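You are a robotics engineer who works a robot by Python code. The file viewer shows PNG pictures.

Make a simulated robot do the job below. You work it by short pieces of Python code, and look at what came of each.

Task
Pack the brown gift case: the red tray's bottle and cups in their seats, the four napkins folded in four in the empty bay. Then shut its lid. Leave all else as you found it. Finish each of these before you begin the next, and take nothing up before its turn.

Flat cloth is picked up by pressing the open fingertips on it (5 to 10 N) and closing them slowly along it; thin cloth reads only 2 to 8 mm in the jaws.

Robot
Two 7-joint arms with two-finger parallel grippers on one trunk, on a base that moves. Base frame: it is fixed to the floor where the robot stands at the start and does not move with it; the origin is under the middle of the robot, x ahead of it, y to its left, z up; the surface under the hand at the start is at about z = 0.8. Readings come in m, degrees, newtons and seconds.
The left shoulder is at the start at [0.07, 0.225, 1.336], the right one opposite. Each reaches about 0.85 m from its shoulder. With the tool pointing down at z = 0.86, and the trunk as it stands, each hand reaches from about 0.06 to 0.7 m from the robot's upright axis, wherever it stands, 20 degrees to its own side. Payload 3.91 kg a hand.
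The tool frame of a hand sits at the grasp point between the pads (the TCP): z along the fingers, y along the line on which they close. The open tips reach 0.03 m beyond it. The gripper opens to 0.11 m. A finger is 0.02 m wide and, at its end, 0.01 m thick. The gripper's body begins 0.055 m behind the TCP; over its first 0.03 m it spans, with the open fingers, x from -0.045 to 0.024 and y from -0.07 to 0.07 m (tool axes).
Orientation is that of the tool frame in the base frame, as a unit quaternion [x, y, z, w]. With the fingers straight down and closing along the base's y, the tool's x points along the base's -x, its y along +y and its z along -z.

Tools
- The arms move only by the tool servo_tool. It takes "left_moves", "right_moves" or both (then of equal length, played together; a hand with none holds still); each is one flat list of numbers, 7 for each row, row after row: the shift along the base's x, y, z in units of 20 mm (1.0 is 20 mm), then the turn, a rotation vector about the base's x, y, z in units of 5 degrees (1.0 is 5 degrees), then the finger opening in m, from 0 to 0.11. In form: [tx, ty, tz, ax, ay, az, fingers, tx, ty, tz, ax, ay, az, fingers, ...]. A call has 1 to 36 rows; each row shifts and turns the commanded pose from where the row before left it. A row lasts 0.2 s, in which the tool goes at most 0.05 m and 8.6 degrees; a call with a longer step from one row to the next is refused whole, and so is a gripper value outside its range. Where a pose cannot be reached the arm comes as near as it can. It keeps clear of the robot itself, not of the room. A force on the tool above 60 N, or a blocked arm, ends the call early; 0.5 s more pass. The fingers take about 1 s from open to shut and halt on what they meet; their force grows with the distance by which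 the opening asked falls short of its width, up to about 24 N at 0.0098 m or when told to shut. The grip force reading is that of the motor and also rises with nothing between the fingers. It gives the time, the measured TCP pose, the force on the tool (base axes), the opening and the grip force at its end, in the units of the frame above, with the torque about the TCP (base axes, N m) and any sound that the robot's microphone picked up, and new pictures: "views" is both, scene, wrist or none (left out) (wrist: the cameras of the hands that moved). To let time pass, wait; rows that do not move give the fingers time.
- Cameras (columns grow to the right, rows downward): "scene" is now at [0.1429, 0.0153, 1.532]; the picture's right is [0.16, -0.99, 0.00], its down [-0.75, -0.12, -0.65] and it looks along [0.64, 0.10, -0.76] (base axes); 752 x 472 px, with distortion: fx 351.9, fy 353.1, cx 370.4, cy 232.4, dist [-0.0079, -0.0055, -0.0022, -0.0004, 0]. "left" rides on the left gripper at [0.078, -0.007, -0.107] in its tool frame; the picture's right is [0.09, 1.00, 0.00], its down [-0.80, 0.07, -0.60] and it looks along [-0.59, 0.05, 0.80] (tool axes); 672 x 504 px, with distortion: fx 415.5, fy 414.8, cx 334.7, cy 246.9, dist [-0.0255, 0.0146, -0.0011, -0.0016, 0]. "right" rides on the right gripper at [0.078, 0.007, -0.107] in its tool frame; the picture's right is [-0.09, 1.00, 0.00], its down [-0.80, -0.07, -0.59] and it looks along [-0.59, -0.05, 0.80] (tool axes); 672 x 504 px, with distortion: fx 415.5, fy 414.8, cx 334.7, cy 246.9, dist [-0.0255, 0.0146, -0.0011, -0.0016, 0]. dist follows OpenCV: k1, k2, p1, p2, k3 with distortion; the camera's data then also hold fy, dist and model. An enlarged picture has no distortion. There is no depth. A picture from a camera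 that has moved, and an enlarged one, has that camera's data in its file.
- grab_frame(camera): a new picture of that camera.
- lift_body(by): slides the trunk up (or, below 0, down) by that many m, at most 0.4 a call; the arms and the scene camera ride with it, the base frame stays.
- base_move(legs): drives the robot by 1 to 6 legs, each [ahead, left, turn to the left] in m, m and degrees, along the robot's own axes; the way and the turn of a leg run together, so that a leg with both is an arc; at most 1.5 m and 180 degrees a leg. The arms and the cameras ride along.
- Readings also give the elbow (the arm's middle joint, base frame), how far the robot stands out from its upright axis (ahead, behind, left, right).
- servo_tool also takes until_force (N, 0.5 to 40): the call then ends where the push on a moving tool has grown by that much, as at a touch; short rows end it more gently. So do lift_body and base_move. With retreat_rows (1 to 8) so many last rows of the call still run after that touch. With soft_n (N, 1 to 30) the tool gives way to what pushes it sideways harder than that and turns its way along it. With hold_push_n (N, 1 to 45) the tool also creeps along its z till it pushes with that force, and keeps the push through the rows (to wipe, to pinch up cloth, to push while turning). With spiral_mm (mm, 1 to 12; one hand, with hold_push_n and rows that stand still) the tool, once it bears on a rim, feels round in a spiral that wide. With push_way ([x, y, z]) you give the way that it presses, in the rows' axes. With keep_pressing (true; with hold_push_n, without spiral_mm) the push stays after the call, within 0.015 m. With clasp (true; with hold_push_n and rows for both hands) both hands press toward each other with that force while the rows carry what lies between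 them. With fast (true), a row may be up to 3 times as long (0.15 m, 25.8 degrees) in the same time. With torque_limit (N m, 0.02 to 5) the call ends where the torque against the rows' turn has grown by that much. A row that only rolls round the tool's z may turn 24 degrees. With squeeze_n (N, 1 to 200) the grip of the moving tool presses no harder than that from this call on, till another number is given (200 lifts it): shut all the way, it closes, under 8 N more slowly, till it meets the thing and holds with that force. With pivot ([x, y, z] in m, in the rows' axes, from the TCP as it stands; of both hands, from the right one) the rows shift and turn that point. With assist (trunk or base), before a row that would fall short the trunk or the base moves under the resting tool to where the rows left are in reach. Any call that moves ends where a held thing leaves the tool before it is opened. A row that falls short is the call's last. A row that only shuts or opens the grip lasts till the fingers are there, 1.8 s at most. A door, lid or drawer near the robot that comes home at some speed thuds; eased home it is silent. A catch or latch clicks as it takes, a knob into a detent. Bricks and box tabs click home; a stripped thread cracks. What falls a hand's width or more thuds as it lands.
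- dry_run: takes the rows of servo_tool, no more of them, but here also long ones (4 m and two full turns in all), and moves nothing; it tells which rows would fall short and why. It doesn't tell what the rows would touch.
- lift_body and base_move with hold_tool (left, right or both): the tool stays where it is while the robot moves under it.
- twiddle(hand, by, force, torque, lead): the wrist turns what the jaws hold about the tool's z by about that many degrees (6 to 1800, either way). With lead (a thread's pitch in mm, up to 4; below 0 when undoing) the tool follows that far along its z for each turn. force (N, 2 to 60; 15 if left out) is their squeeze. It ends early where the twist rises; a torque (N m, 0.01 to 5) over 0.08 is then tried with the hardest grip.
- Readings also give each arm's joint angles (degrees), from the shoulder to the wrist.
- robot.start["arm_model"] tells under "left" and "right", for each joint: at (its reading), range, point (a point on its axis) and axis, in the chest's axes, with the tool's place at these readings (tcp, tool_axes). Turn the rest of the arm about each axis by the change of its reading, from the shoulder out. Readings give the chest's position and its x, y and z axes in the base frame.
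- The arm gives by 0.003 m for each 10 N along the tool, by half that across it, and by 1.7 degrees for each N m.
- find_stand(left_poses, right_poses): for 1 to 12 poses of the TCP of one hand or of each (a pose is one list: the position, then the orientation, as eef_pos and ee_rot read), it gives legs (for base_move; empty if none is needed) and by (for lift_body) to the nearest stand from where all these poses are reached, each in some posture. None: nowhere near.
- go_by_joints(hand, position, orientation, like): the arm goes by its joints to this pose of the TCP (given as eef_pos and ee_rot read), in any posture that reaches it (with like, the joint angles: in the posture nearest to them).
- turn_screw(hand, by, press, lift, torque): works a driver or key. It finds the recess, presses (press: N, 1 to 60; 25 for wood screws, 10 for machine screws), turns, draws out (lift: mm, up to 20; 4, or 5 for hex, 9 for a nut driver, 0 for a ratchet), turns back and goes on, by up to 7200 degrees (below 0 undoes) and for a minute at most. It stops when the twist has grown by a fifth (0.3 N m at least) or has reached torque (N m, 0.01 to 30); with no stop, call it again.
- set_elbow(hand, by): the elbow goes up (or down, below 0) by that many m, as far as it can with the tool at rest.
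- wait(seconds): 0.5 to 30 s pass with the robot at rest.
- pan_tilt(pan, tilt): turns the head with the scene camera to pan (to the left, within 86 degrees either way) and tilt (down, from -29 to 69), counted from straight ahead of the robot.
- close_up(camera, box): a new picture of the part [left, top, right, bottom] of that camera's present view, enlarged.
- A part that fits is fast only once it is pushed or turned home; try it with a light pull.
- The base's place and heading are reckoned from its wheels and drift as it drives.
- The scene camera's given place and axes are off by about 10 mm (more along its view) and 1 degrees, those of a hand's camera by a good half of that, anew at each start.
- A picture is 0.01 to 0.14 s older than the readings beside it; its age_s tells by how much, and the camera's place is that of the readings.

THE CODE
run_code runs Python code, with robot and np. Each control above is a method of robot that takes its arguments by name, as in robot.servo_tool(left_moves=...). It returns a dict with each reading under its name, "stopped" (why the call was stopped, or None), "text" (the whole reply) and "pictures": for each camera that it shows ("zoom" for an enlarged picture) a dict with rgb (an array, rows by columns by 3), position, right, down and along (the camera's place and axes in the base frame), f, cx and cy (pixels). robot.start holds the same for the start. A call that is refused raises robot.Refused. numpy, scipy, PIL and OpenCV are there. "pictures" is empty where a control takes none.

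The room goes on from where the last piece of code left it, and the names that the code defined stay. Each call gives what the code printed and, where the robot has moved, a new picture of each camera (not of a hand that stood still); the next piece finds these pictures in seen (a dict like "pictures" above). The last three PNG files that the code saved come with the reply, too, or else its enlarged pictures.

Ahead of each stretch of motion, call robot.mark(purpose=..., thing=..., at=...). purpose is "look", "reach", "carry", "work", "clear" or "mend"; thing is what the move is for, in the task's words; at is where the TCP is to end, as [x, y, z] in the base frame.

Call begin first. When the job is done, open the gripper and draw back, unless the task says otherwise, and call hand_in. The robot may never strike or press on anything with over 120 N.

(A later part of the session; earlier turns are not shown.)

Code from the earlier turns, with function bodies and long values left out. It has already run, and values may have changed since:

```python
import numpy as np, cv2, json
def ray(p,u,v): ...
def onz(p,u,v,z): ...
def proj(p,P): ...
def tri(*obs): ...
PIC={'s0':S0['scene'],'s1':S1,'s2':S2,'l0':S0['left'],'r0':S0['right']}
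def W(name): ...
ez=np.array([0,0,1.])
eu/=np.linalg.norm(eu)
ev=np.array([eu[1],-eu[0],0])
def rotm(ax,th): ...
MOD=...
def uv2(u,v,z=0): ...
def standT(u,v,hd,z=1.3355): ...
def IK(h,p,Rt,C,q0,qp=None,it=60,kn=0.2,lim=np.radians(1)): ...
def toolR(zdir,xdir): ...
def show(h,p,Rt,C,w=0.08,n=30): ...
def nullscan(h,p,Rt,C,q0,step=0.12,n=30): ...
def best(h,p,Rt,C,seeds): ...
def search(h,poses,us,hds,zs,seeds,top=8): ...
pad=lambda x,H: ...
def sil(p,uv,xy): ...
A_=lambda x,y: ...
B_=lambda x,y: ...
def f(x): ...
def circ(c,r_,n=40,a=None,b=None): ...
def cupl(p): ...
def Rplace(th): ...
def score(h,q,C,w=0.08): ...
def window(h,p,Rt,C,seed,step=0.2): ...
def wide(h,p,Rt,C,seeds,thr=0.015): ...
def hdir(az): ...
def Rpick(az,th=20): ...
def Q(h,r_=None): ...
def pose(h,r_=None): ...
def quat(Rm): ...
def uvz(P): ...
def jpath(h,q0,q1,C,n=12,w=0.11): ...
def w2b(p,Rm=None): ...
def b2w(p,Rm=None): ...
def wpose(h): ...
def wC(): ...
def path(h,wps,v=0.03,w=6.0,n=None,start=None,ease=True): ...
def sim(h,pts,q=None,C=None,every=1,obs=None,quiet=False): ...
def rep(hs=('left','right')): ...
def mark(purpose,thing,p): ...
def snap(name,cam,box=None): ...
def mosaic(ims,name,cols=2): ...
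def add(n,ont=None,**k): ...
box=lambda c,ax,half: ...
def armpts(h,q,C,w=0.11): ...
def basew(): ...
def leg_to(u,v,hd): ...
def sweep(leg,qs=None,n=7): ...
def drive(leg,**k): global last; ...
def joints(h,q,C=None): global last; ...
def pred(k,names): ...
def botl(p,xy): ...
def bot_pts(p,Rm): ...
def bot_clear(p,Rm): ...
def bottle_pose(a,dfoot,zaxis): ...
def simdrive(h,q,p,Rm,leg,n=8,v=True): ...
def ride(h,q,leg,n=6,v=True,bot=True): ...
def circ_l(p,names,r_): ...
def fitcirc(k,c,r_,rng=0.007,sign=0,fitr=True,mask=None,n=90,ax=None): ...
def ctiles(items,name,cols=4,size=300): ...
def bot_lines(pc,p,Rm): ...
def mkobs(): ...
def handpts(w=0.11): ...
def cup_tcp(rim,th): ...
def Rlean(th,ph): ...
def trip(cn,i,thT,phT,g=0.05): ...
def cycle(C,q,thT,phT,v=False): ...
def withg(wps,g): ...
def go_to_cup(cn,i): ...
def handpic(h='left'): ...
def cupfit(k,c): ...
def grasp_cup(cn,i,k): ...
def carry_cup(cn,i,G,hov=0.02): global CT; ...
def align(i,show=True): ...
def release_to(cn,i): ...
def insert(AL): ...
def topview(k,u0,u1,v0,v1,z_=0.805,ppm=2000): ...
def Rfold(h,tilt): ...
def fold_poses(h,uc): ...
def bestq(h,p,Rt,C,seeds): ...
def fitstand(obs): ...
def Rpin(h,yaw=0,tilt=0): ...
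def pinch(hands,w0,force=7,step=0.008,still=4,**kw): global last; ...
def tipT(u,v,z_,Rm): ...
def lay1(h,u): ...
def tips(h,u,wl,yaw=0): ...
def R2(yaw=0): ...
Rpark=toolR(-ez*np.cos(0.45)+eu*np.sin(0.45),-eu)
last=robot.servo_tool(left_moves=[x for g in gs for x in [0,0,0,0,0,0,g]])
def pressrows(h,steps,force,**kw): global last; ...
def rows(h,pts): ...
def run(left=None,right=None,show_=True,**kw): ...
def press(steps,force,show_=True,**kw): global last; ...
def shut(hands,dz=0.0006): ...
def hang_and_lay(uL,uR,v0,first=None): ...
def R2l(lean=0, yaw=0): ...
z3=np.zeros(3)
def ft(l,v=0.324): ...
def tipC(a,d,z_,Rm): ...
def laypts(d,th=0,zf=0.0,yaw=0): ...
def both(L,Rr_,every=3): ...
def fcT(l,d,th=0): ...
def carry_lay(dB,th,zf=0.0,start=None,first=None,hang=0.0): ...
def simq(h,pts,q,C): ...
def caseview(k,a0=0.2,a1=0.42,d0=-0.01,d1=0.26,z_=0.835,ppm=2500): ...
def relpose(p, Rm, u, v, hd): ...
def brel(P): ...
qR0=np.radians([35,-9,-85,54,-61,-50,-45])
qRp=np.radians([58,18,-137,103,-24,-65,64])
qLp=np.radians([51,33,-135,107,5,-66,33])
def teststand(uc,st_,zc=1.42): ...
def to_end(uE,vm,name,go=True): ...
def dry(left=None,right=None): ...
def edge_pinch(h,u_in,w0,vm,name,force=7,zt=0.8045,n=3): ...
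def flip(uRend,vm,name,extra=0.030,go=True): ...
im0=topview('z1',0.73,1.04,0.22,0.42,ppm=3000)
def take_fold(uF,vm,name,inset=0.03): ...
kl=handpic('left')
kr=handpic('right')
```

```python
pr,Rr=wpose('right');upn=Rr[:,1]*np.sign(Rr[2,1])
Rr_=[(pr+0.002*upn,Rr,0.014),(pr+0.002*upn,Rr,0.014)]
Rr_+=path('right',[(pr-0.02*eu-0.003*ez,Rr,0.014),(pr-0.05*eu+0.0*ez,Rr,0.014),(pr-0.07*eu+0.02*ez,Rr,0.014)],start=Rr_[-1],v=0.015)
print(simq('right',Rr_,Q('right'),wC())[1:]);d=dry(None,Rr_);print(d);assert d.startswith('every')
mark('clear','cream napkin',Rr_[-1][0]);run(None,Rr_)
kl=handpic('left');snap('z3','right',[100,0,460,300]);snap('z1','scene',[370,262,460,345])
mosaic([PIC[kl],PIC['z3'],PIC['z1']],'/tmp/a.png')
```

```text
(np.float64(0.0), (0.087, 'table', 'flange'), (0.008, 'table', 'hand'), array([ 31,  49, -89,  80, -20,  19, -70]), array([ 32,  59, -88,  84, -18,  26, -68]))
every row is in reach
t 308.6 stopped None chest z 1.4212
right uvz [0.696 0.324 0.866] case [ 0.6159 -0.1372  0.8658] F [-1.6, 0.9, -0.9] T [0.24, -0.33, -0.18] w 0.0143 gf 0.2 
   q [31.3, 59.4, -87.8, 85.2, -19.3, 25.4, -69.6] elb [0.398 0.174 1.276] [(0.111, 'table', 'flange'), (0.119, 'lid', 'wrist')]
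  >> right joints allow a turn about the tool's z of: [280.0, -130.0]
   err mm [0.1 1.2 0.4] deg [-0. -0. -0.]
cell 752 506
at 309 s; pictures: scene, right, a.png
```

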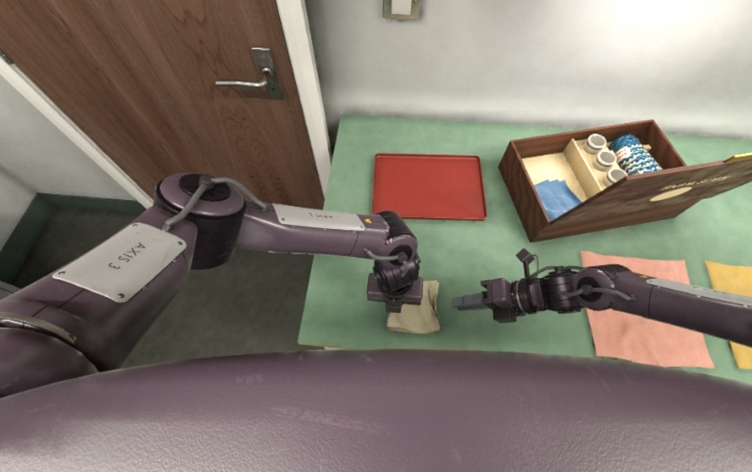

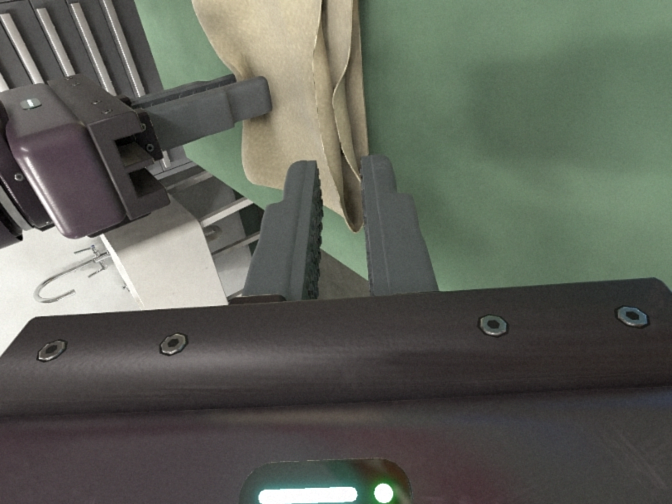

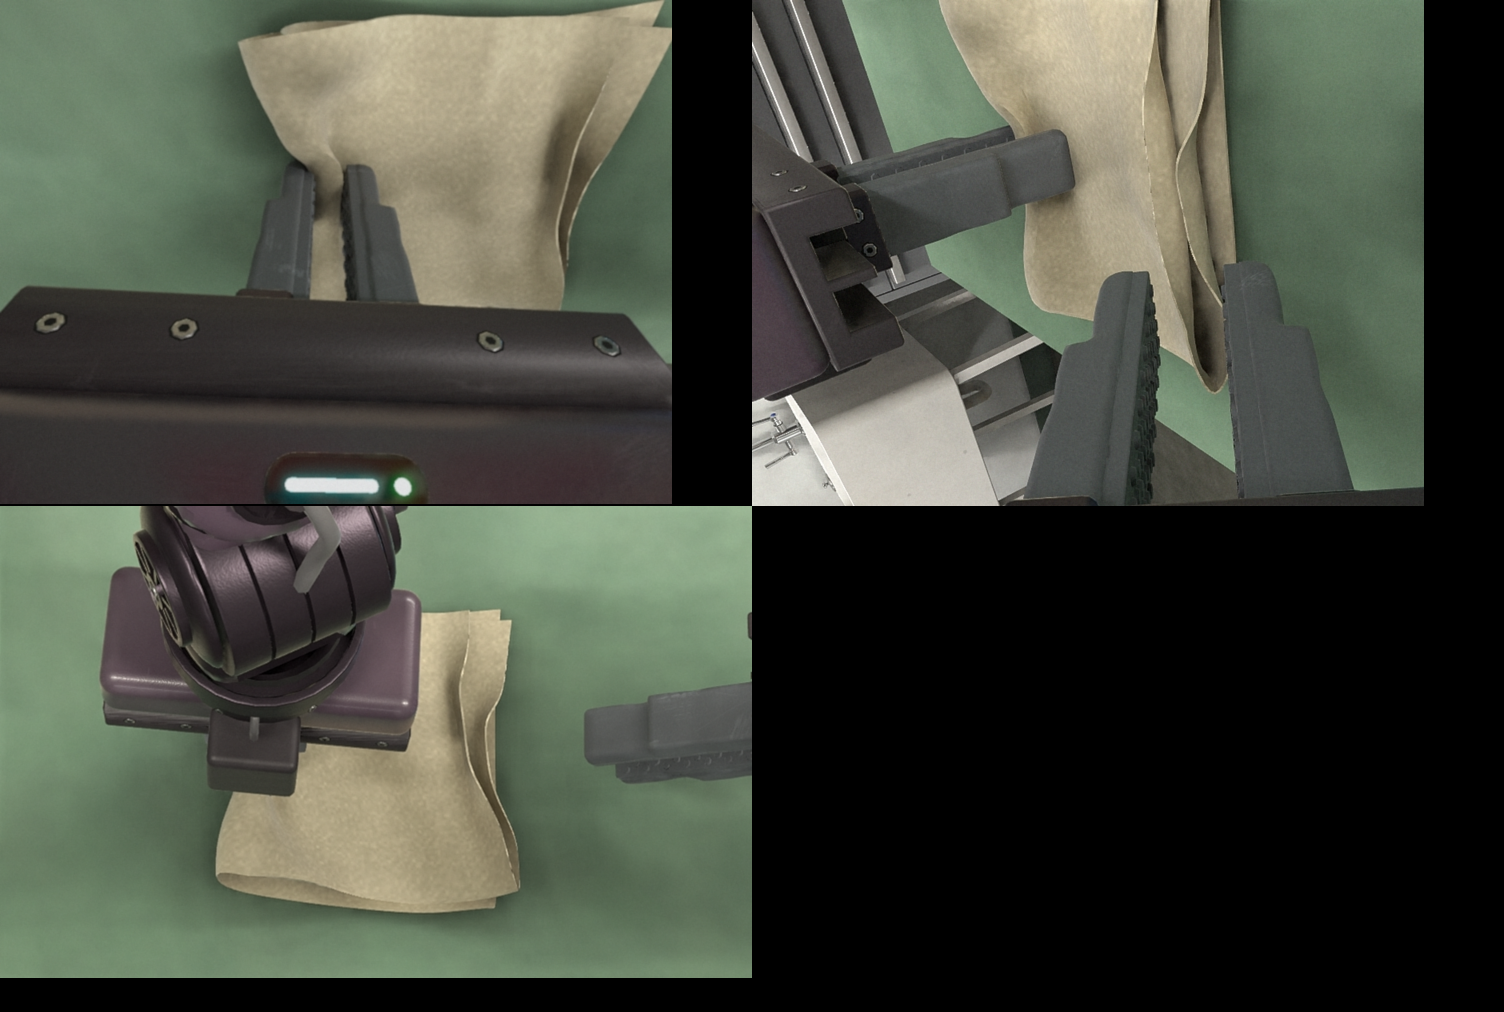

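```python
def margins(h,pts,q0,C):
    q,e=IK(h,pts[0][0],pts[0][1],C,q0,it=80)
    q,em,wa,wh,lo,hi=simq(h,pts,q,C);rg=np.degrees(MOD[h]['rng'])
    m=np.minimum(lo-rg[:,0],rg[:,1]-hi);return 'e%.3f'%max(e,em),wa[:2],'j%d:%d'%(m.argmin()+1,m.min()),'q4>%d'%lo[3]
def teststand2(uc,st_,zc,dl=(0.086,0.165)):
    C=standT(*st_,zc);print(st_,zc)
    for d_ in dl:
        s0=(tipT(0.64,0.42,1.015,R2l(47,5)),R2l(47,5),0.0)
        L,L2=carry_lay(d_,6,start=s0);print('   lay',d_,margins('left',L+L2,np.radians([70,55,-107,114,-30,1,-34]),C))
    if uc is None: return
    for h,u,q0 in (('left',uc+0.1,qLp),('right',uc-0.1,qRp)):
        pts=[(uv2(u,0.375,0.835),Rpin(h),0.04)]+tips(h,u,[(0.375,0.87,10),(0.40,0.925,20),(0.44,0.925,25),(0.365,0.876,25),(0.275,0.819,25)])
        print('   f1',h,margins(h,path(h,pts[1:],start=pts[0]),q0,C))
    pts=ft([(uc+0.11,0.803,1.5),(uc+0.055,0.862,-14),(uc-0.012,0.876,-36),(uc-0.10,0.826,-50)])
    print('   f2',margins('right',path('right',pts[1:],start=pts[0]),qR0,C))
    pts=ft([(uc-0.025,0.803,1.5),(uc+0.01,0.945,42)]);print('   pick',margins('left',path('left',pts[1:],start=pts[0]),np.radians([55,8,-114,79,-53,-28,-19]),C))
for st_,zc in [((0.36,0.04,-4),1.38),((0.36,0.06,-8),1.42),((0.35,0.06,-4),1.40),((0.33,0.07,-8),1.42)]: teststand2(0.286,st_,zc)
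```

```text
(0.36, 0.04, -4) 1.38
   lay 0.086 ('e0.000', (0.047, 'lid'), 'j3:34', 'q4>73')
   lay 0.165 ('e0.000', (0.045, 'shelf'), 'j3:31', 'q4>47')
   f1 left ('e0.000', (0.034, 'lid'), 'j5:1', 'q4>89')
   f1 right ('e0.000', (0.116, 'lid'), 'j3:1', 'q4>99')
   f2 ('e0.000', (0.089, 'lid'), 'j5:9', 'q4>81')
   pick ('e0.000', (0.052, 'lid'), 'j5:23', 'q4>80')
(0.36, 0.06, -8) 1.42
   lay 0.086 ('e0.000', (0.047, 'lid'), 'j3:32', 'q4>75')
   lay 0.165 ('e0.000', (0.036, 'shelf'), 'j3:30', 'q4>52')
   f1 left ('e0.000', (0.036, 'lid'), 'j5:5', 'q4>89')
   f1 right ('e0.000', (0.117, 'lid'), 'j3:1', 'q4>92')
   f2 ('e0.000', (0.09, 'table'), 'j5:20', 'q4>74')
   pick ('e0.000', (0.045, 'lid'), 'j2:26', 'q4>78')
(0.35, 0.06, -4) 1.4
   lay 0.086 ('e0.000', (0.047, 'lid'), 'j3:33', 'q4>75')
   lay 0.165 ('e0.000', (0.041, 'shelf'), 'j3:31', 'q4>51')
   f1 left ('e0.000', (0.035, 'lid'), 'j5:1', 'q4>91')
   f1 right ('e0.000', (0.114, 'lid'), 'j3:1', 'q4>98')
   f2 ('e0.000', (0.09, 'lid'), 'j5:14', 'q4>79')
   pick ('e0.000', (0.047, 'lid'), 'j4:24', 'q4>81')
(0.33, 0.07, -8) 1.42
   lay 0.086 ('e0.000', (0.047, 'lid'), 'j3:31', 'q4>77')
   lay 0.165 ('e0.000', (0.035, 'shelf'), 'j3:30', 'q4>55')
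   f1 left ('e0.000', (0.034, 'lid'), 'j5:12', 'q4>94')
   f1 right ('e0.000', (0.114, 'lid'), 'j3:1', 'q4>92')
   f2 ('e0.000', (0.09, 'table'), 'j5:20', 'q4>71')
   pick ('e0.000', (0.042, 'lid'), 'j4:23', 'q4>84')
at 309 s; pictures: none, as the robot has not moved
```

```python
L=path('left',ft([(0.858,0.85,12),(0.88,0.905,30),(0.92,0.96,44)],v=0.326),n=14)
Rr_=path('right',[(uv2(0.66,0.29,0.91),R2l(-35,-45),0.03),(uv2(0.63,0.25,0.94),Rpark,0.042)],n=14)
print(both(L,Rr_,0));d=dry(L,Rr_);print(d,simq('left',L,Q('left'),wC())[1:],simq('right',Rr_,Q('right'),wC())[1:]);assert d.startswith('every')
mark('carry','cream napkin',L[-1][0])
run(L,Rr_)
kl=handpic('left');kr=handpic('right');snap('s202','scene');print(kl,kr)
c=proj(W('s202'),uv2(0.9,0.33,0.9))[0];snap('z1','scene',[c[0]-70,c[1]-55,c[0]+70,c[1]+40])
mosaic([PIC['z1']],'/tmp/a.png',cols=1)
for st_ in [(0.55,0.07,-5),(0.53,0.06,-8)]:
    teststand2(None,st_,1.42,dl=(0.165,));sweep(leg_to(*st_),n=5)
```

```text
0.08512628871980703
every row is in reach (np.float64(0.0), (0.135, 'table', 'flange'), (0.006, 'table', 'hand'), array([  59,    3, -114,   69,  -53,  -19,  -50]), array([  65,   50, -107,  104,  -28,   10,  -30])) (np.float64(0.0), (0.115, 'table', 'flange'), (0.035, 'table', 'hand'), array([ 15,  61, -87,  87, -32, -20, -67]), array([ 30,  82, -74, 119,   4,  23,  24]))
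t 312.0 stopped None chest z 1.4212
left uvz [0.941 0.326 0.982] case [ 0.8512 -0.0694  0.9816] F [-1.2, -2.8, -1.8] T [0.19, -0.01, 0.02] w 0.0095 gf 21.4 
   q [63.4, 50.4, -105.7, 105.0, -28.5, 8.2, -50.6] elb [1.32  0.172 1.324] [(0.239, 'table', 'flange'), (0.294, 'shelf', 'wrist')]
right uvz [0.629 0.25  0.941] case [ 0.5718 -0.2266  0.9405] F [0.3, 0.9, -0.9] T [0.12, -0.07, -0.11] w 0.043 gf 0.0 
   q [20.3, 82.4, -73.2, 118.4, -31.8, -6.1, 23.9] elb [0.345 0.116 1.368] [(0.165, 'lid', 'wrist'), (0.222, 'table', 'flange')]
  >> left joints allow a turn about the tool's z of: [140.0, -240.0]
  >> right joints allow a turn about the tool's z of: [150.0, -190.0]
   err mm [-0.4  0.3  0. ] deg [-0.1 -0.1  0.3]
   err mm [-0.4 -0.5  0.5] deg [-0.3  0.1  0.1]
l96 r97
cell 752 472
(0.55, 0.07, -5) 1.42
   lay 0.165 ('e0.000', (0.036, 'shelf'), 'j2:23', 'q4>35')
[ 0.855 -0.032] 6 [('l', (0.15, 'table', 'hand')), ('r', (0.108, 'table', 'hand'))]
[ 0.781 -0.001] 3 [('l', (0.15, 'table', 'hand')), ('r', (0.108, 'table', 'hand'))]
[0.705 0.026] 0 [('l', (0.15, 'table', 'hand')), ('r', (0.108, 'table', 'hand'))]
[0.628 0.05 ] -2 [('l', (0.137, 'lid', 'hand')), ('r', (0.108, 'table', 'hand'))]
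[0.55 0.07] -5 [('l', (0.057, 'lid', 'hand')), ('r', (0.108, 'table', 'hand'))]
(0.53, 0.06, -8) 1.42
   lay 0.165 ('e0.000', (0.035, 'shelf'), 'j4:23', 'q4>41')
[ 0.855 -0.032] 6 [('l', (0.15, 'table', 'hand')), ('r', (0.108, 'table', 'hand'))]
[ 0.776 -0.001] 2 [('l', (0.15, 'table', 'hand')), ('r', (0.108, 'table', 'hand'))]
[0.695 0.024] -1 [('l', (0.15, 'table', 'hand')), ('r', (0.108, 'table', 'hand'))]
[0.613 0.044] -5 [('l', (0.117, 'lid', 'hand')), ('r', (0.108, 'table', 'hand'))]
[0.53 0.06] -8 [('l', (0.03, 'lid', 'hand')), ('r', (0.108, 'table', 'hand'))]
at 312 s; pictures: scene, right, left, a.png
```

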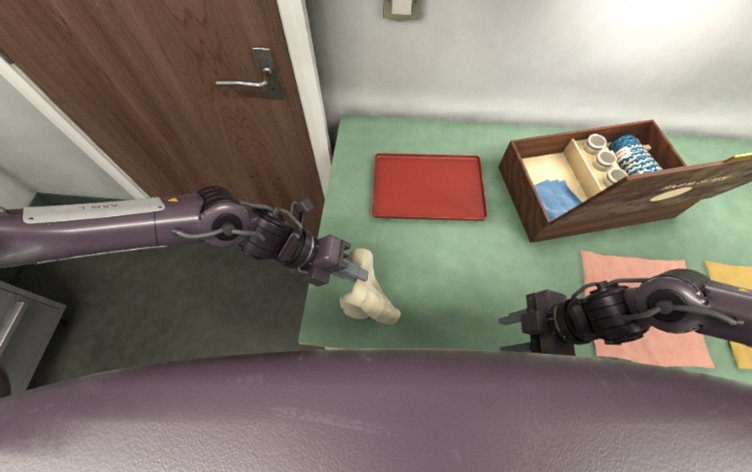

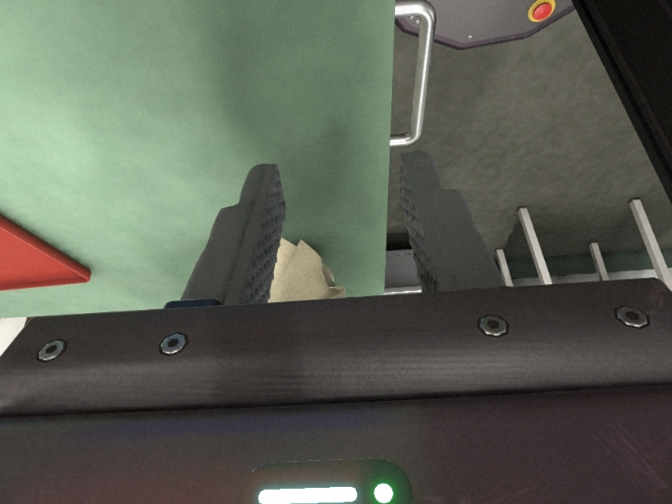

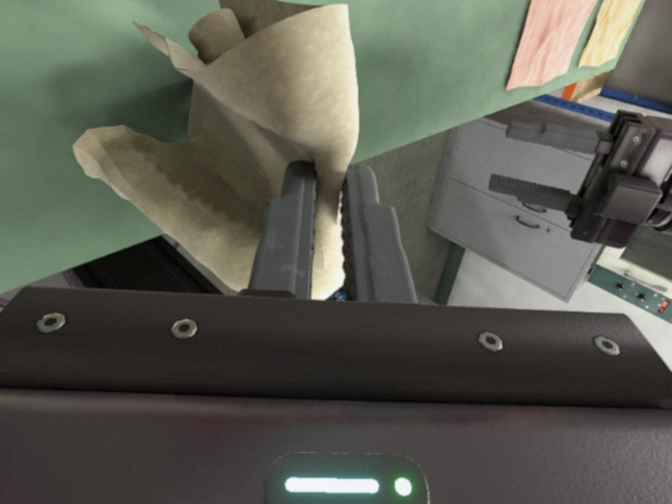

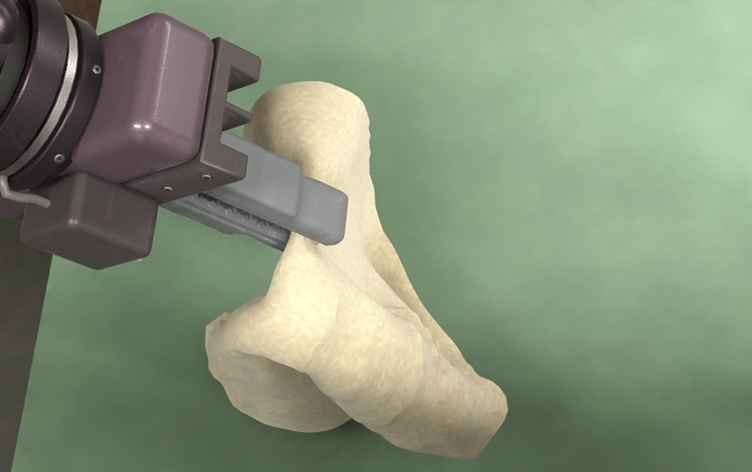

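```python
snap('z2','left',[50,0,420,310]);snap('z3','right',[250,220,370,310])
mosaic([PIC['z2'],PIC['z3']],'/tmp/a.png')
A,B,Cc=W('z1'),W('z2'),W('z3')
```

```text
cell 672 506
at 312 s; pictures: a.png
```

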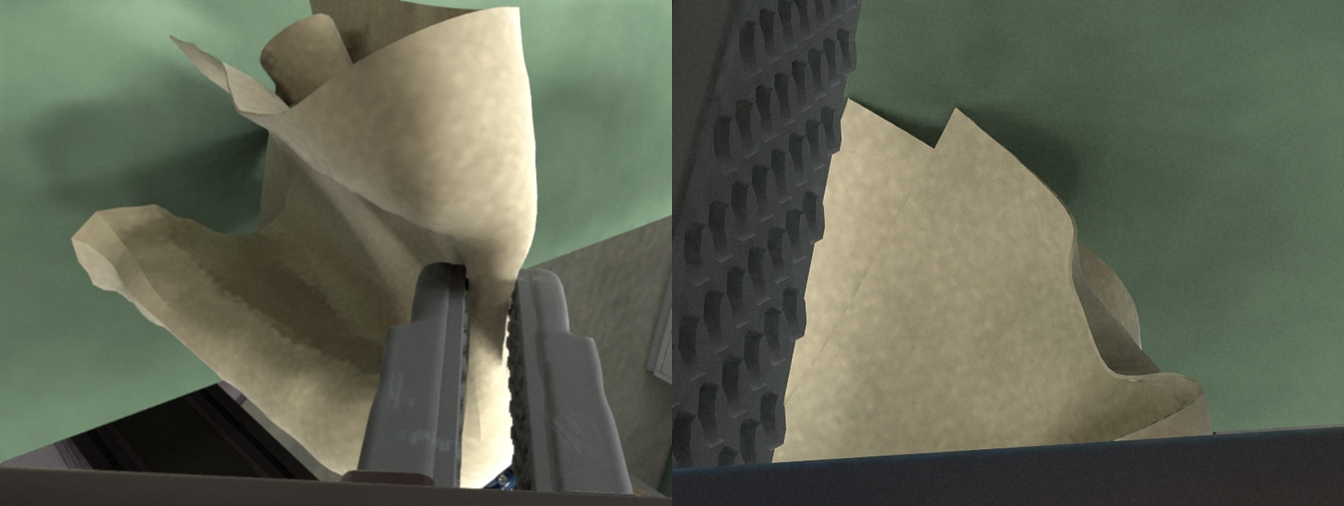

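```python
print('tips',uvz(wpose('left')[0]+0.03*wpose('left')[1][:,2]))
def epi(P,x,y,P2,zs):
    o,d=ray(P,x,y);return [(round(z_,3),tuple(uvz(o+d*(z_-o[2])/d[2])[:2]),tuple(proj(P2,o+d*(z_-o[2])/d[2])[0].round())) for z_ in zs]
for n,a,b in [('nl',(A,207,328),(B,75,237)),('nl2',(A,222,313),(B,100,210)),('nr',(A,505,402),(Cc,528,385)),('nr2',(A,480,455),(Cc,538,425)),('far fold',(A,245,135),(B,172,38)),('far r',(A,350,92),(B,518,8))]:
    X,r_=tri(a,b);print(n,uvz(X),r_)
for x,y in [(176,98),(283,108)]: print([uvz(onz(Cc,x,y,z_)) for z_ in (0.803,0.82)])
snap('z4','left',[100,0,380,120]);mosaic([PIC['z4'],PIC['z1']],'/tmp/a.png')
```

```text
tips [0.92  0.326 0.96 ]
nl [0.975 0.314 0.845] [0.0001, 0.0001]
nl2 [0.968 0.321 0.848] [0.0007, 0.0007]
nr [0.84  0.272 0.881] [0.0121, 0.0121]
nr2 [0.85  0.261 0.881] [0.001, 0.001]
far fold [0.963 0.378 0.915] [0.003, 0.003]
far r [0.915 0.386 0.956] [0.0003, 0.0003]
[array([0.878, 0.323, 0.803]), array([0.848, 0.316, 0.82 ])]
[array([0.885, 0.305, 0.803]), array([0.854, 0.3  , 0.82 ])]
cell 752 506
at 312 s; pictures: a.png
```

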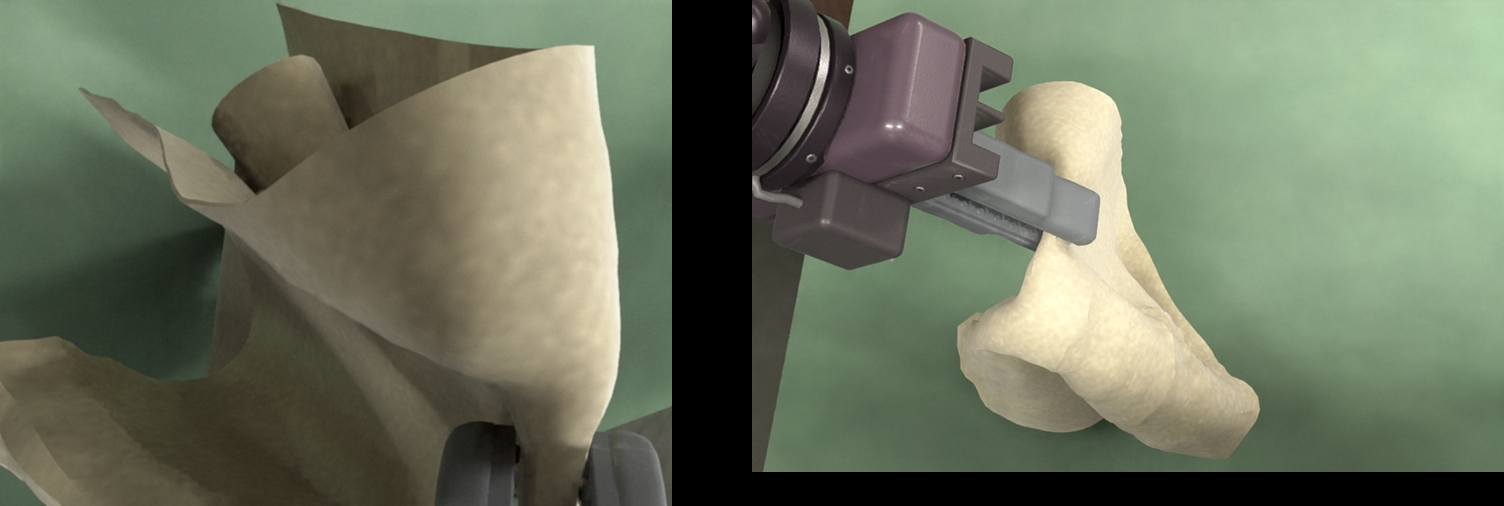

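```python
L=path('left',[ft([(0.915,0.925,32)],v=0.328)[0],ft([(0.893,0.888,20)],v=0.33)[0],ft([(0.882,0.855,12)],v=0.33)[0],ft([(0.885,0.832,8)],v=0.33)[0]],n=16)
print(both(L,None,0));d=dry(L);print(d);assert d.startswith('every')
mark('mend','cream napkin',L[-1][0])
run(L,None)
kl=handpic('left');snap('s202','scene');print(kl)
snap('z1','scene',[320,245,460,350]);snap('z3','right',[230,170,430,310])
mosaic([PIC['z1'],PIC['z3']],'/tmp/a.png')
```

```text
0.19754473186559812
every row is in reach
t 315.9 stopped None chest z 1.4206
left uvz [0.889 0.33  0.861] case [ 0.8    -0.079   0.8613] F [-1.2, -0.3, -1.2] T [0.02, -0.1, -0.04] w 0.0095 gf 20.9 
   q [61.7, 14.1, -112.6, 80.7, -49.0, -18.2, -33.1] elb [1.164 0.263 1.274] [(0.157, 'table', 'flange'), (0.291, 'shelf', 'fore')]
  >> left joints allow a turn about the tool's z of: [160.0, -340.0]
   err mm [ 0.1 -0.2 -0.4] deg [ 0.2  0.1 -0.1]
l98
cell 752 506
at 316 s; pictures: scene, left, a.png
```

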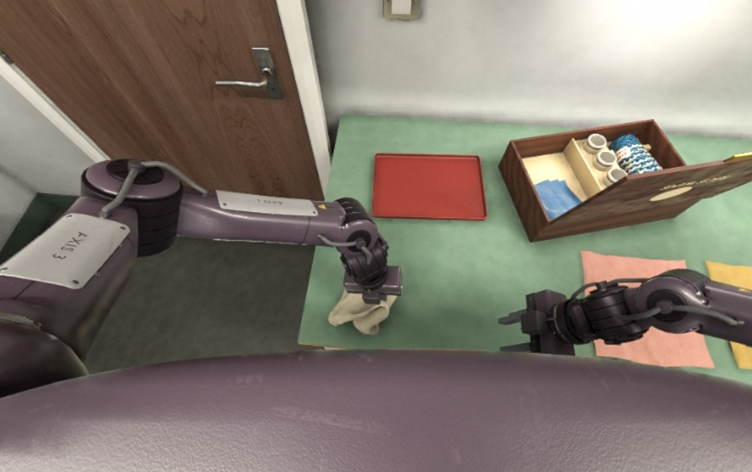

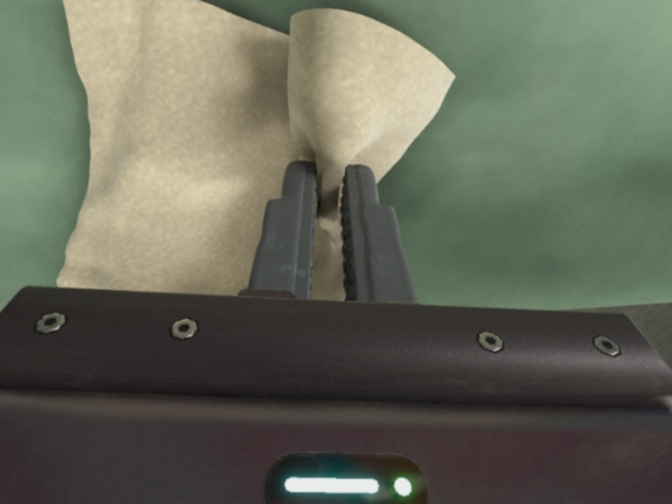

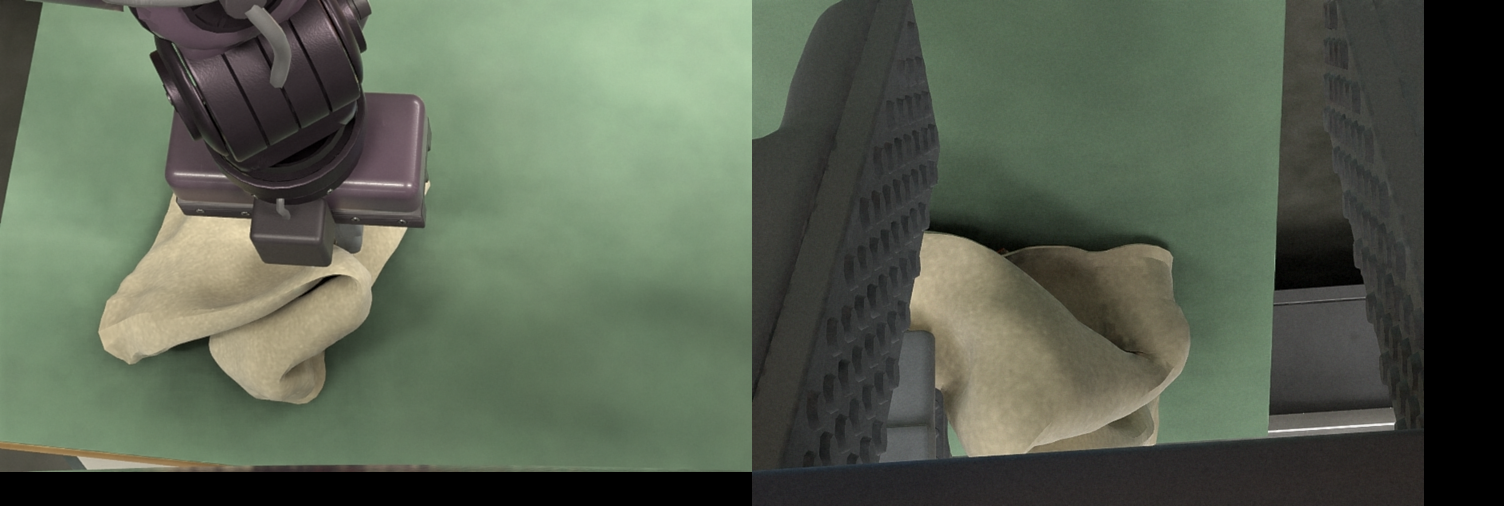

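```python
pl,Rl=wpose('left')
L=[(pl,Rl,0.026)]+path('left',[(pl+0.04*ez+0.005*eu,Rl,0.03),(uv2(0.97,0.31,0.925),R2l(8,45),0.04),(uv2(1.03,0.30,0.92),Rpin('left',-15),0.044)],start=(pl,Rl,0.026),w=7.5)
print(both(L,None,0));d=dry(L);print(d,simq('left',L,Q('left'),wC())[1:]);assert d.startswith('every')
run(L,None)
kl=handpic('left');snap('s202','scene');print(kl)
snap('z1','scene',[320,245,440,350]);snap('z3','right',[230,170,430,310])
mosaic([topview('z1',0.80,1.04,0.22,0.43,z_=0.812,ppm=3500),PIC['z3']],'/tmp/a.png')
```

```text
0.19719218545621023
every row is in reach (np.float64(0.0), (0.154, 'table', 'flange'), (0.025, 'table', 'hand'), array([  58,   14, -113,   80,  -65,  -31,  -34]), array([ 65,  40, -99, 103, -49, -17,  36]))
t 319.8 stopped None chest z 1.4213
left uvz [1.03 0.3  0.92] case [ 0.944 -0.07   0.92 ] F [-1.1, -0.3, -0.8] T [-0.1, -0.02, -0.07] w 0.043 gf 0.1 
   q [58.4, 40.1, -99.0, 102.2, -65.0, -29.4, 36.7] elb [1.281 0.199 1.292] [(0.216, 'table', 'flange'), (0.281, 'shelf', 'wrist')]
  >> left joints allow a turn about the tool's z of: [230.0, -150.0]
   err mm [-0.1  0.2  0. ] deg [0.3 0.2 0.1]
l99
cell 840 735
at 320 s; pictures: scene, left, a.png
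```

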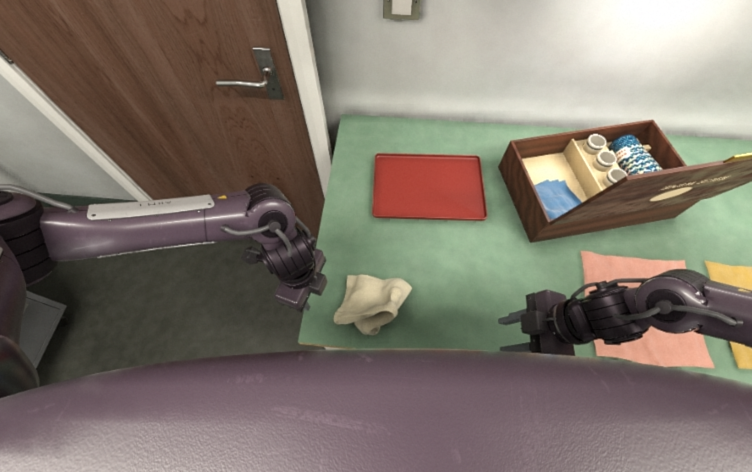

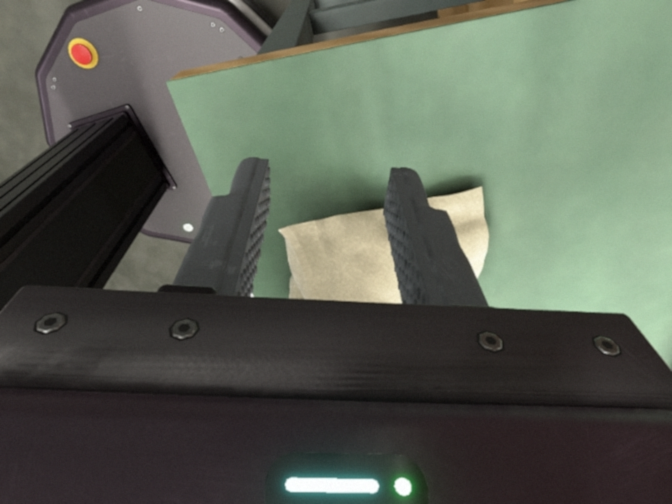

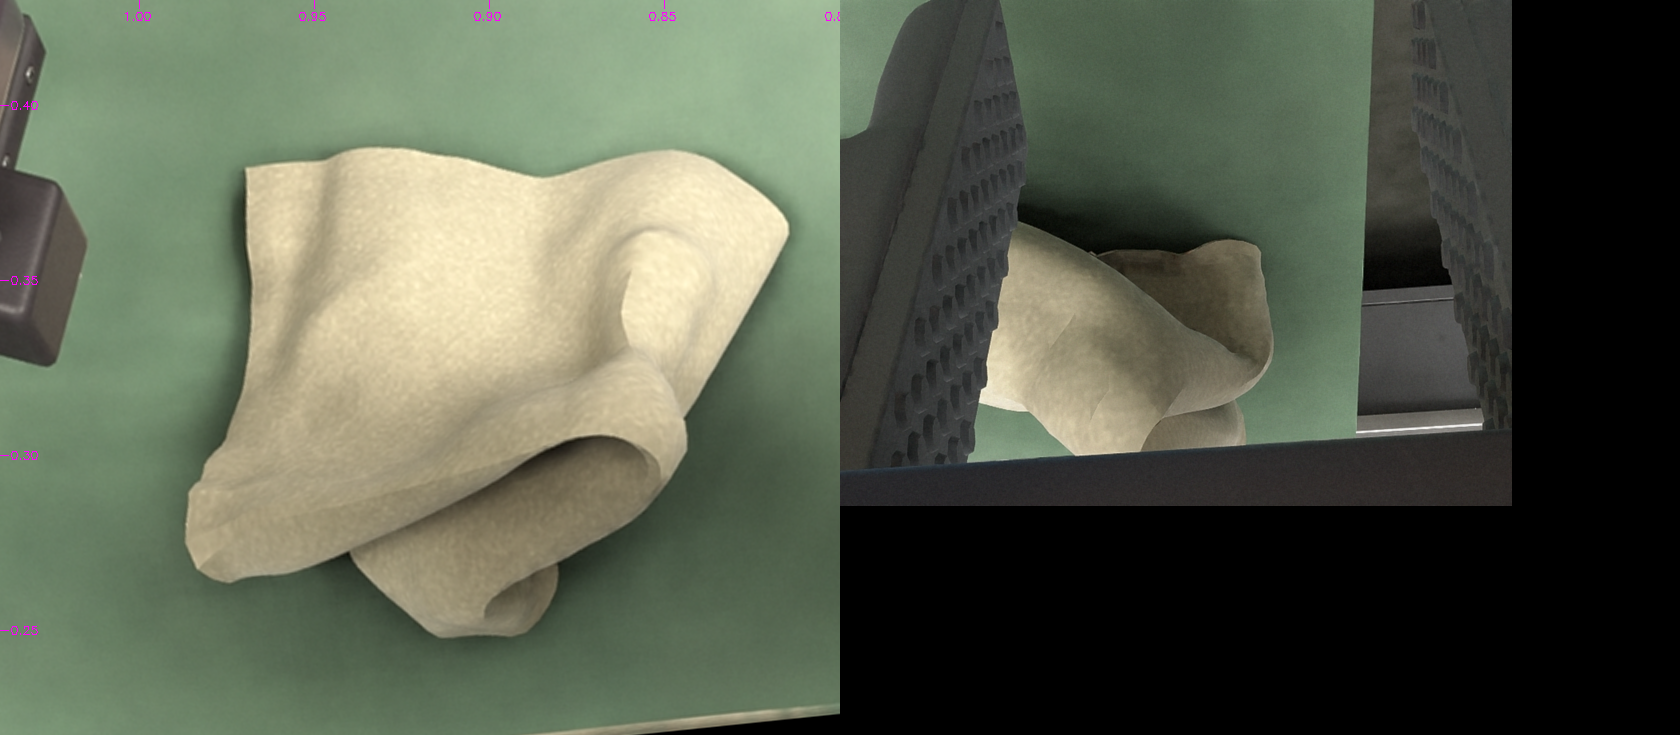

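```python
yaw=18;Rg=Rpin('left',yaw);nrm=rotm([0,0,1],np.radians(yaw))@ev;print(uvz(nrm))
c0=uv2(0.962,0.266)+0.004*nrm
L=path('left',[(c0+0.875*ez+0.004*eu,Rg,0.042),(c0+0.852*ez,Rg,0.042)],v=0.025)
d=dry(L);print(d,simq('left',L,Q('left'),wC())[1:]);assert d.startswith('every')
mark('mend','cream napkin',L[-1][0]);run(L,None)
kl=handpic('left');print(kl)
mosaic([topview(kl,0.88,1.04,0.21,0.40,z_=0.81,ppm=4000)],'/tmp/a.png',cols=1)
```

```text
[0.309 0.951 0.   ]
every row is in reach (np.float64(0.0), (0.147, 'table', 'flange'), (0.018, 'table', 'hand'), array([ 47,  28, -99,  90, -66, -37,  39]), array([ 58,  39, -96, 102, -59, -30,  69]))
t 322.0 stopped None chest z 1.4209
left uvz [0.963 0.27  0.852] case [ 0.8872 -0.1172  0.8517] F [-0.3, -1.5, -1.1] T [0.25, 0.04, -0.05] w 0.043 gf 0.0 
   q [46.6, 28.3, -97.8, 91.1, -58.3, -37.8, 66.3] elb [1.228 0.197 1.231] [(0.148, 'table', 'flange'), (0.344, 'shelf', 'wrist')]
  >> left joints allow a turn about the tool's z of: [270.0, -270.0]
   err mm [-0.3 -0.5 -0.3] deg [-0.2  0.  -0.3]
l100
cell 640 760
at 322 s; pictures: scene, left, a.png
```

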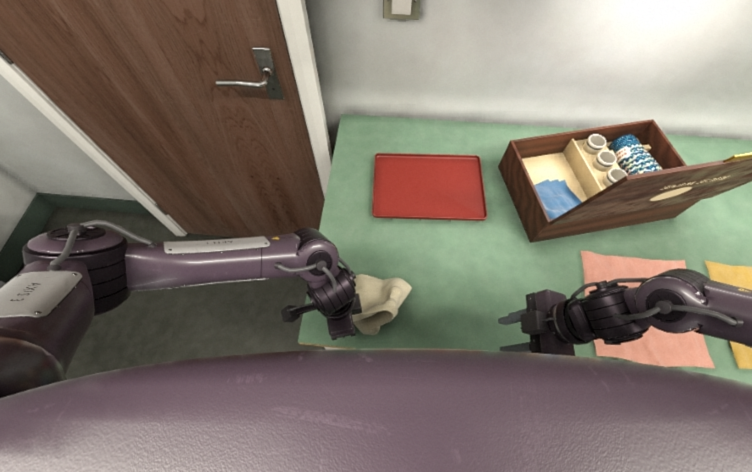

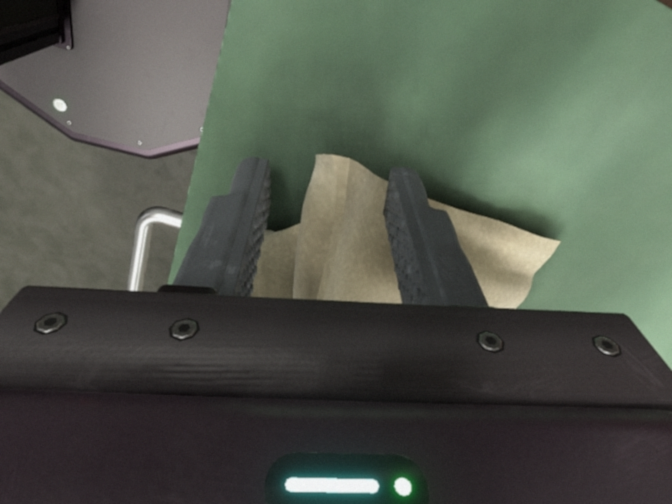

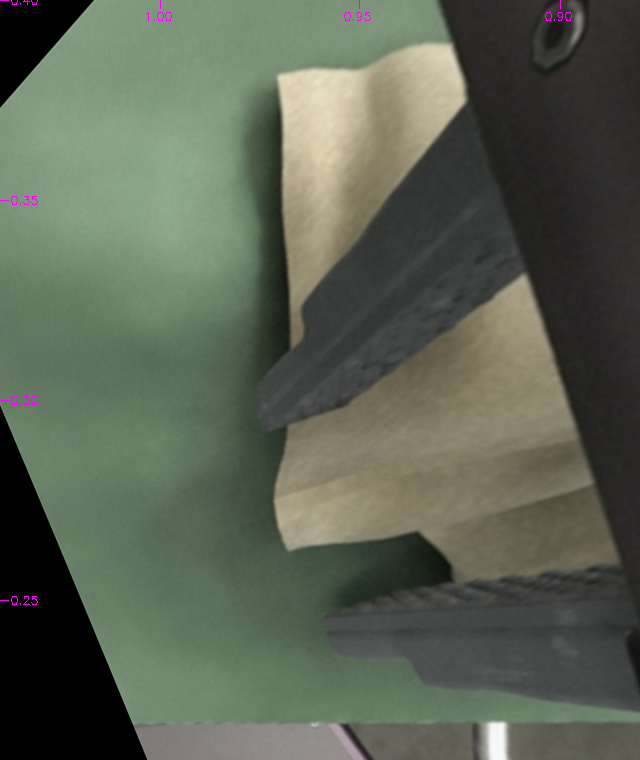

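```python
A=W('z1');B=W('l100')
def tv(u,v,z_=0.812): return proj(A,uv2(u,v,z_))[0]
for n,a,b in [('corner',tv(0.975,0.264),(316,154)),('crease',tv(0.986,0.281),(349,157)),('C1',tv(0.9697,0.382),(560,241))]:
    X,r_=tri((A,*a),(B,*b));print(n,uvz(X),r_)
snap('z2','left',[230,120,450,300]);mosaic([PIC['z2'],PIC['z1']],'/tmp/a.png')
```

```text
corner [0.974 0.261 0.823] [0.0005, 0.0005]
crease [0.982 0.272 0.837] [0.003, 0.003]
C1 [0.97  0.383 0.808] [0.0003, 0.0003]
cell 752 506
at 322 s; pictures: a.png
```

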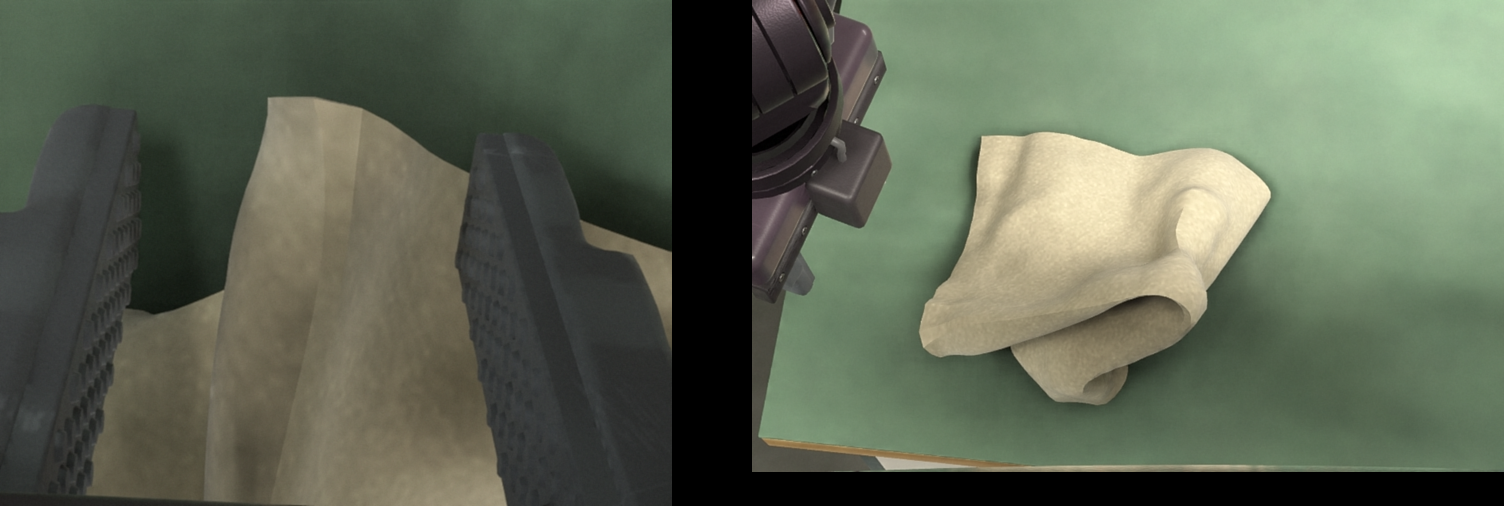

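```python
c0=uv2(0.958,0.273)
L=path('left',[(c0+0.8425*ez,Rg,0.042)],n=2)+[(c0+0.842*ez,Rg,g) for g in (0.034,0.026,0.019,0.014,0.014,0.0)]
run(L,None)
kl=handpic('left');print(kl)
snap('z2','left',[200,80,580,330]);snap('z1','scene',[320,245,440,350]);mosaic([PIC['z2'],PIC['z1']],'/tmp/a.png')
```

```text
t 330.2 stopped None chest z 1.4209
left uvz [0.958 0.273 0.842] case [ 0.882  -0.115   0.8422] F [-1.6, -1.7, 0.2] T [0.15, -0.29, -0.09] w 0.0024 gf 24.4 
   q [45.9, 26.6, -98.0, 88.4, -57.1, -38.1, 65.6] elb [1.219 0.198 1.226] [(0.138, 'table', 'flange'), (0.349, 'shelf', 'wrist')]
  >> left_mean force: [-0.6, -0.98, 0.97]
  >> right_mean force: [0.04, 0.99, -0.49]
  >> left joints allow a turn about the tool's z of: [270.0, -270.0]
   err mm [0.4 0.2 0.2] deg [ 0.1 -0.4  0.2]
l101
cell 752 506
at 330 s; pictures: scene, left, a.png
```

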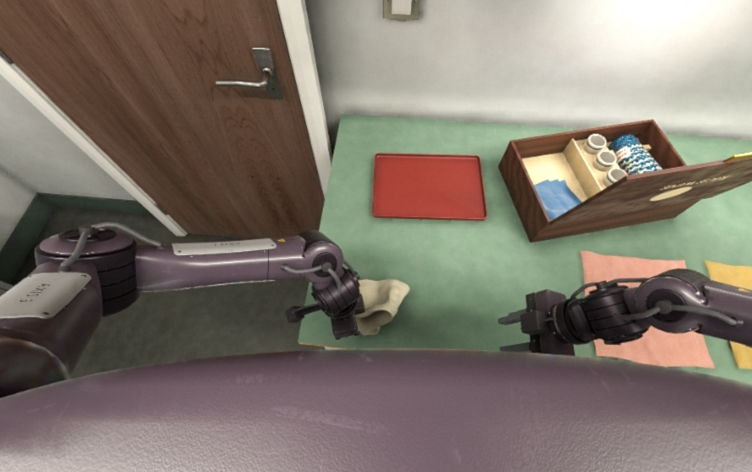

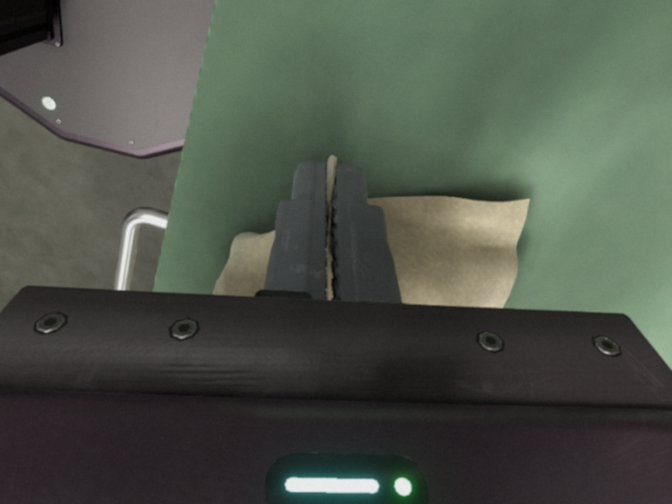

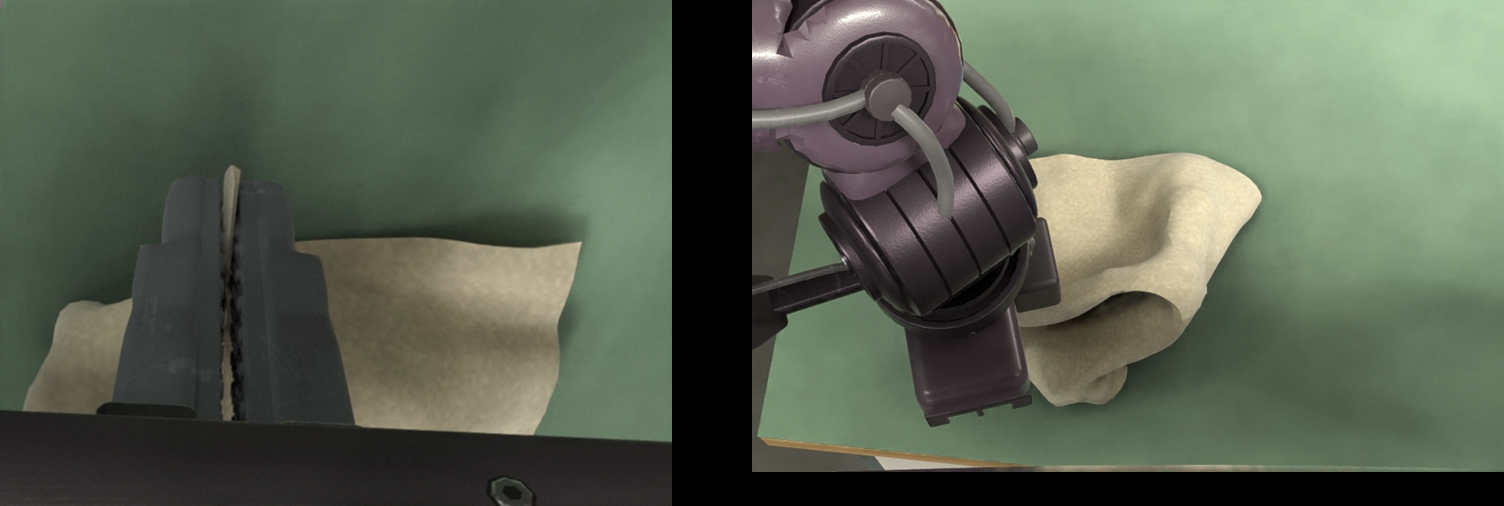

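```python
def Rlp(h,yaw,lean): return rotm(ev,np.radians(lean)*np.sign(np.cross(ev,ez)@eu))@Rpin(h,yaw)
Ra=Rlp('left',14,12);Rb=Rlp('left',8,25)
L=path('left',[(tipT(0.975,0.283,0.86,Ra),Ra,0.0),(tipT(1.035,0.31,0.905,Rb),Rb,0.0)],v=0.018)
d=dry(L);print(d,simq('left',L,Q('left'),wC())[1:]);assert d.startswith('every')
run(L,None)
kl=handpic('left');print(kl)
snap('z1','scene',[300,245,440,350]);snap('z3','right',[230,170,430,310])
mosaic([topview('z1',0.80,1.06,0.22,0.43,z_=0.812,ppm=3300),PIC['z3']],'/tmp/a.png')
```

```text
every row is in reach (np.float64(0.0), (0.143, 'table', 'flange'), (0.015, 'table', 'hand'), array([ 47,  28, -98,  90, -56, -36,  37]), array([ 52,  57, -92, 103, -46,  -4,  64]))
t 332.7 stopped None chest z 1.4216
left uvz [1.048 0.31  0.932] case [ 0.9588 -0.0552  0.9319] F [-1.3, -1.6, -0.9] T [0.19, -0.22, 0.03] w 0.0021 gf 24.3 
   q [52.2, 57.0, -92.3, 102.5, -45.8, -4.8, 36.9] elb [1.337 0.13  1.311] [(0.22, 'table', 'flange'), (0.312, 'shelf', 'wrist')]
  >> left joints allow a turn about the tool's z of: [230.0, -140.0]
   err mm [ 0.4  0.6 -0.3] deg [-0.   0.2  0. ]
l102
cell 858 693
at 333 s; pictures: scene, left, a.png
```

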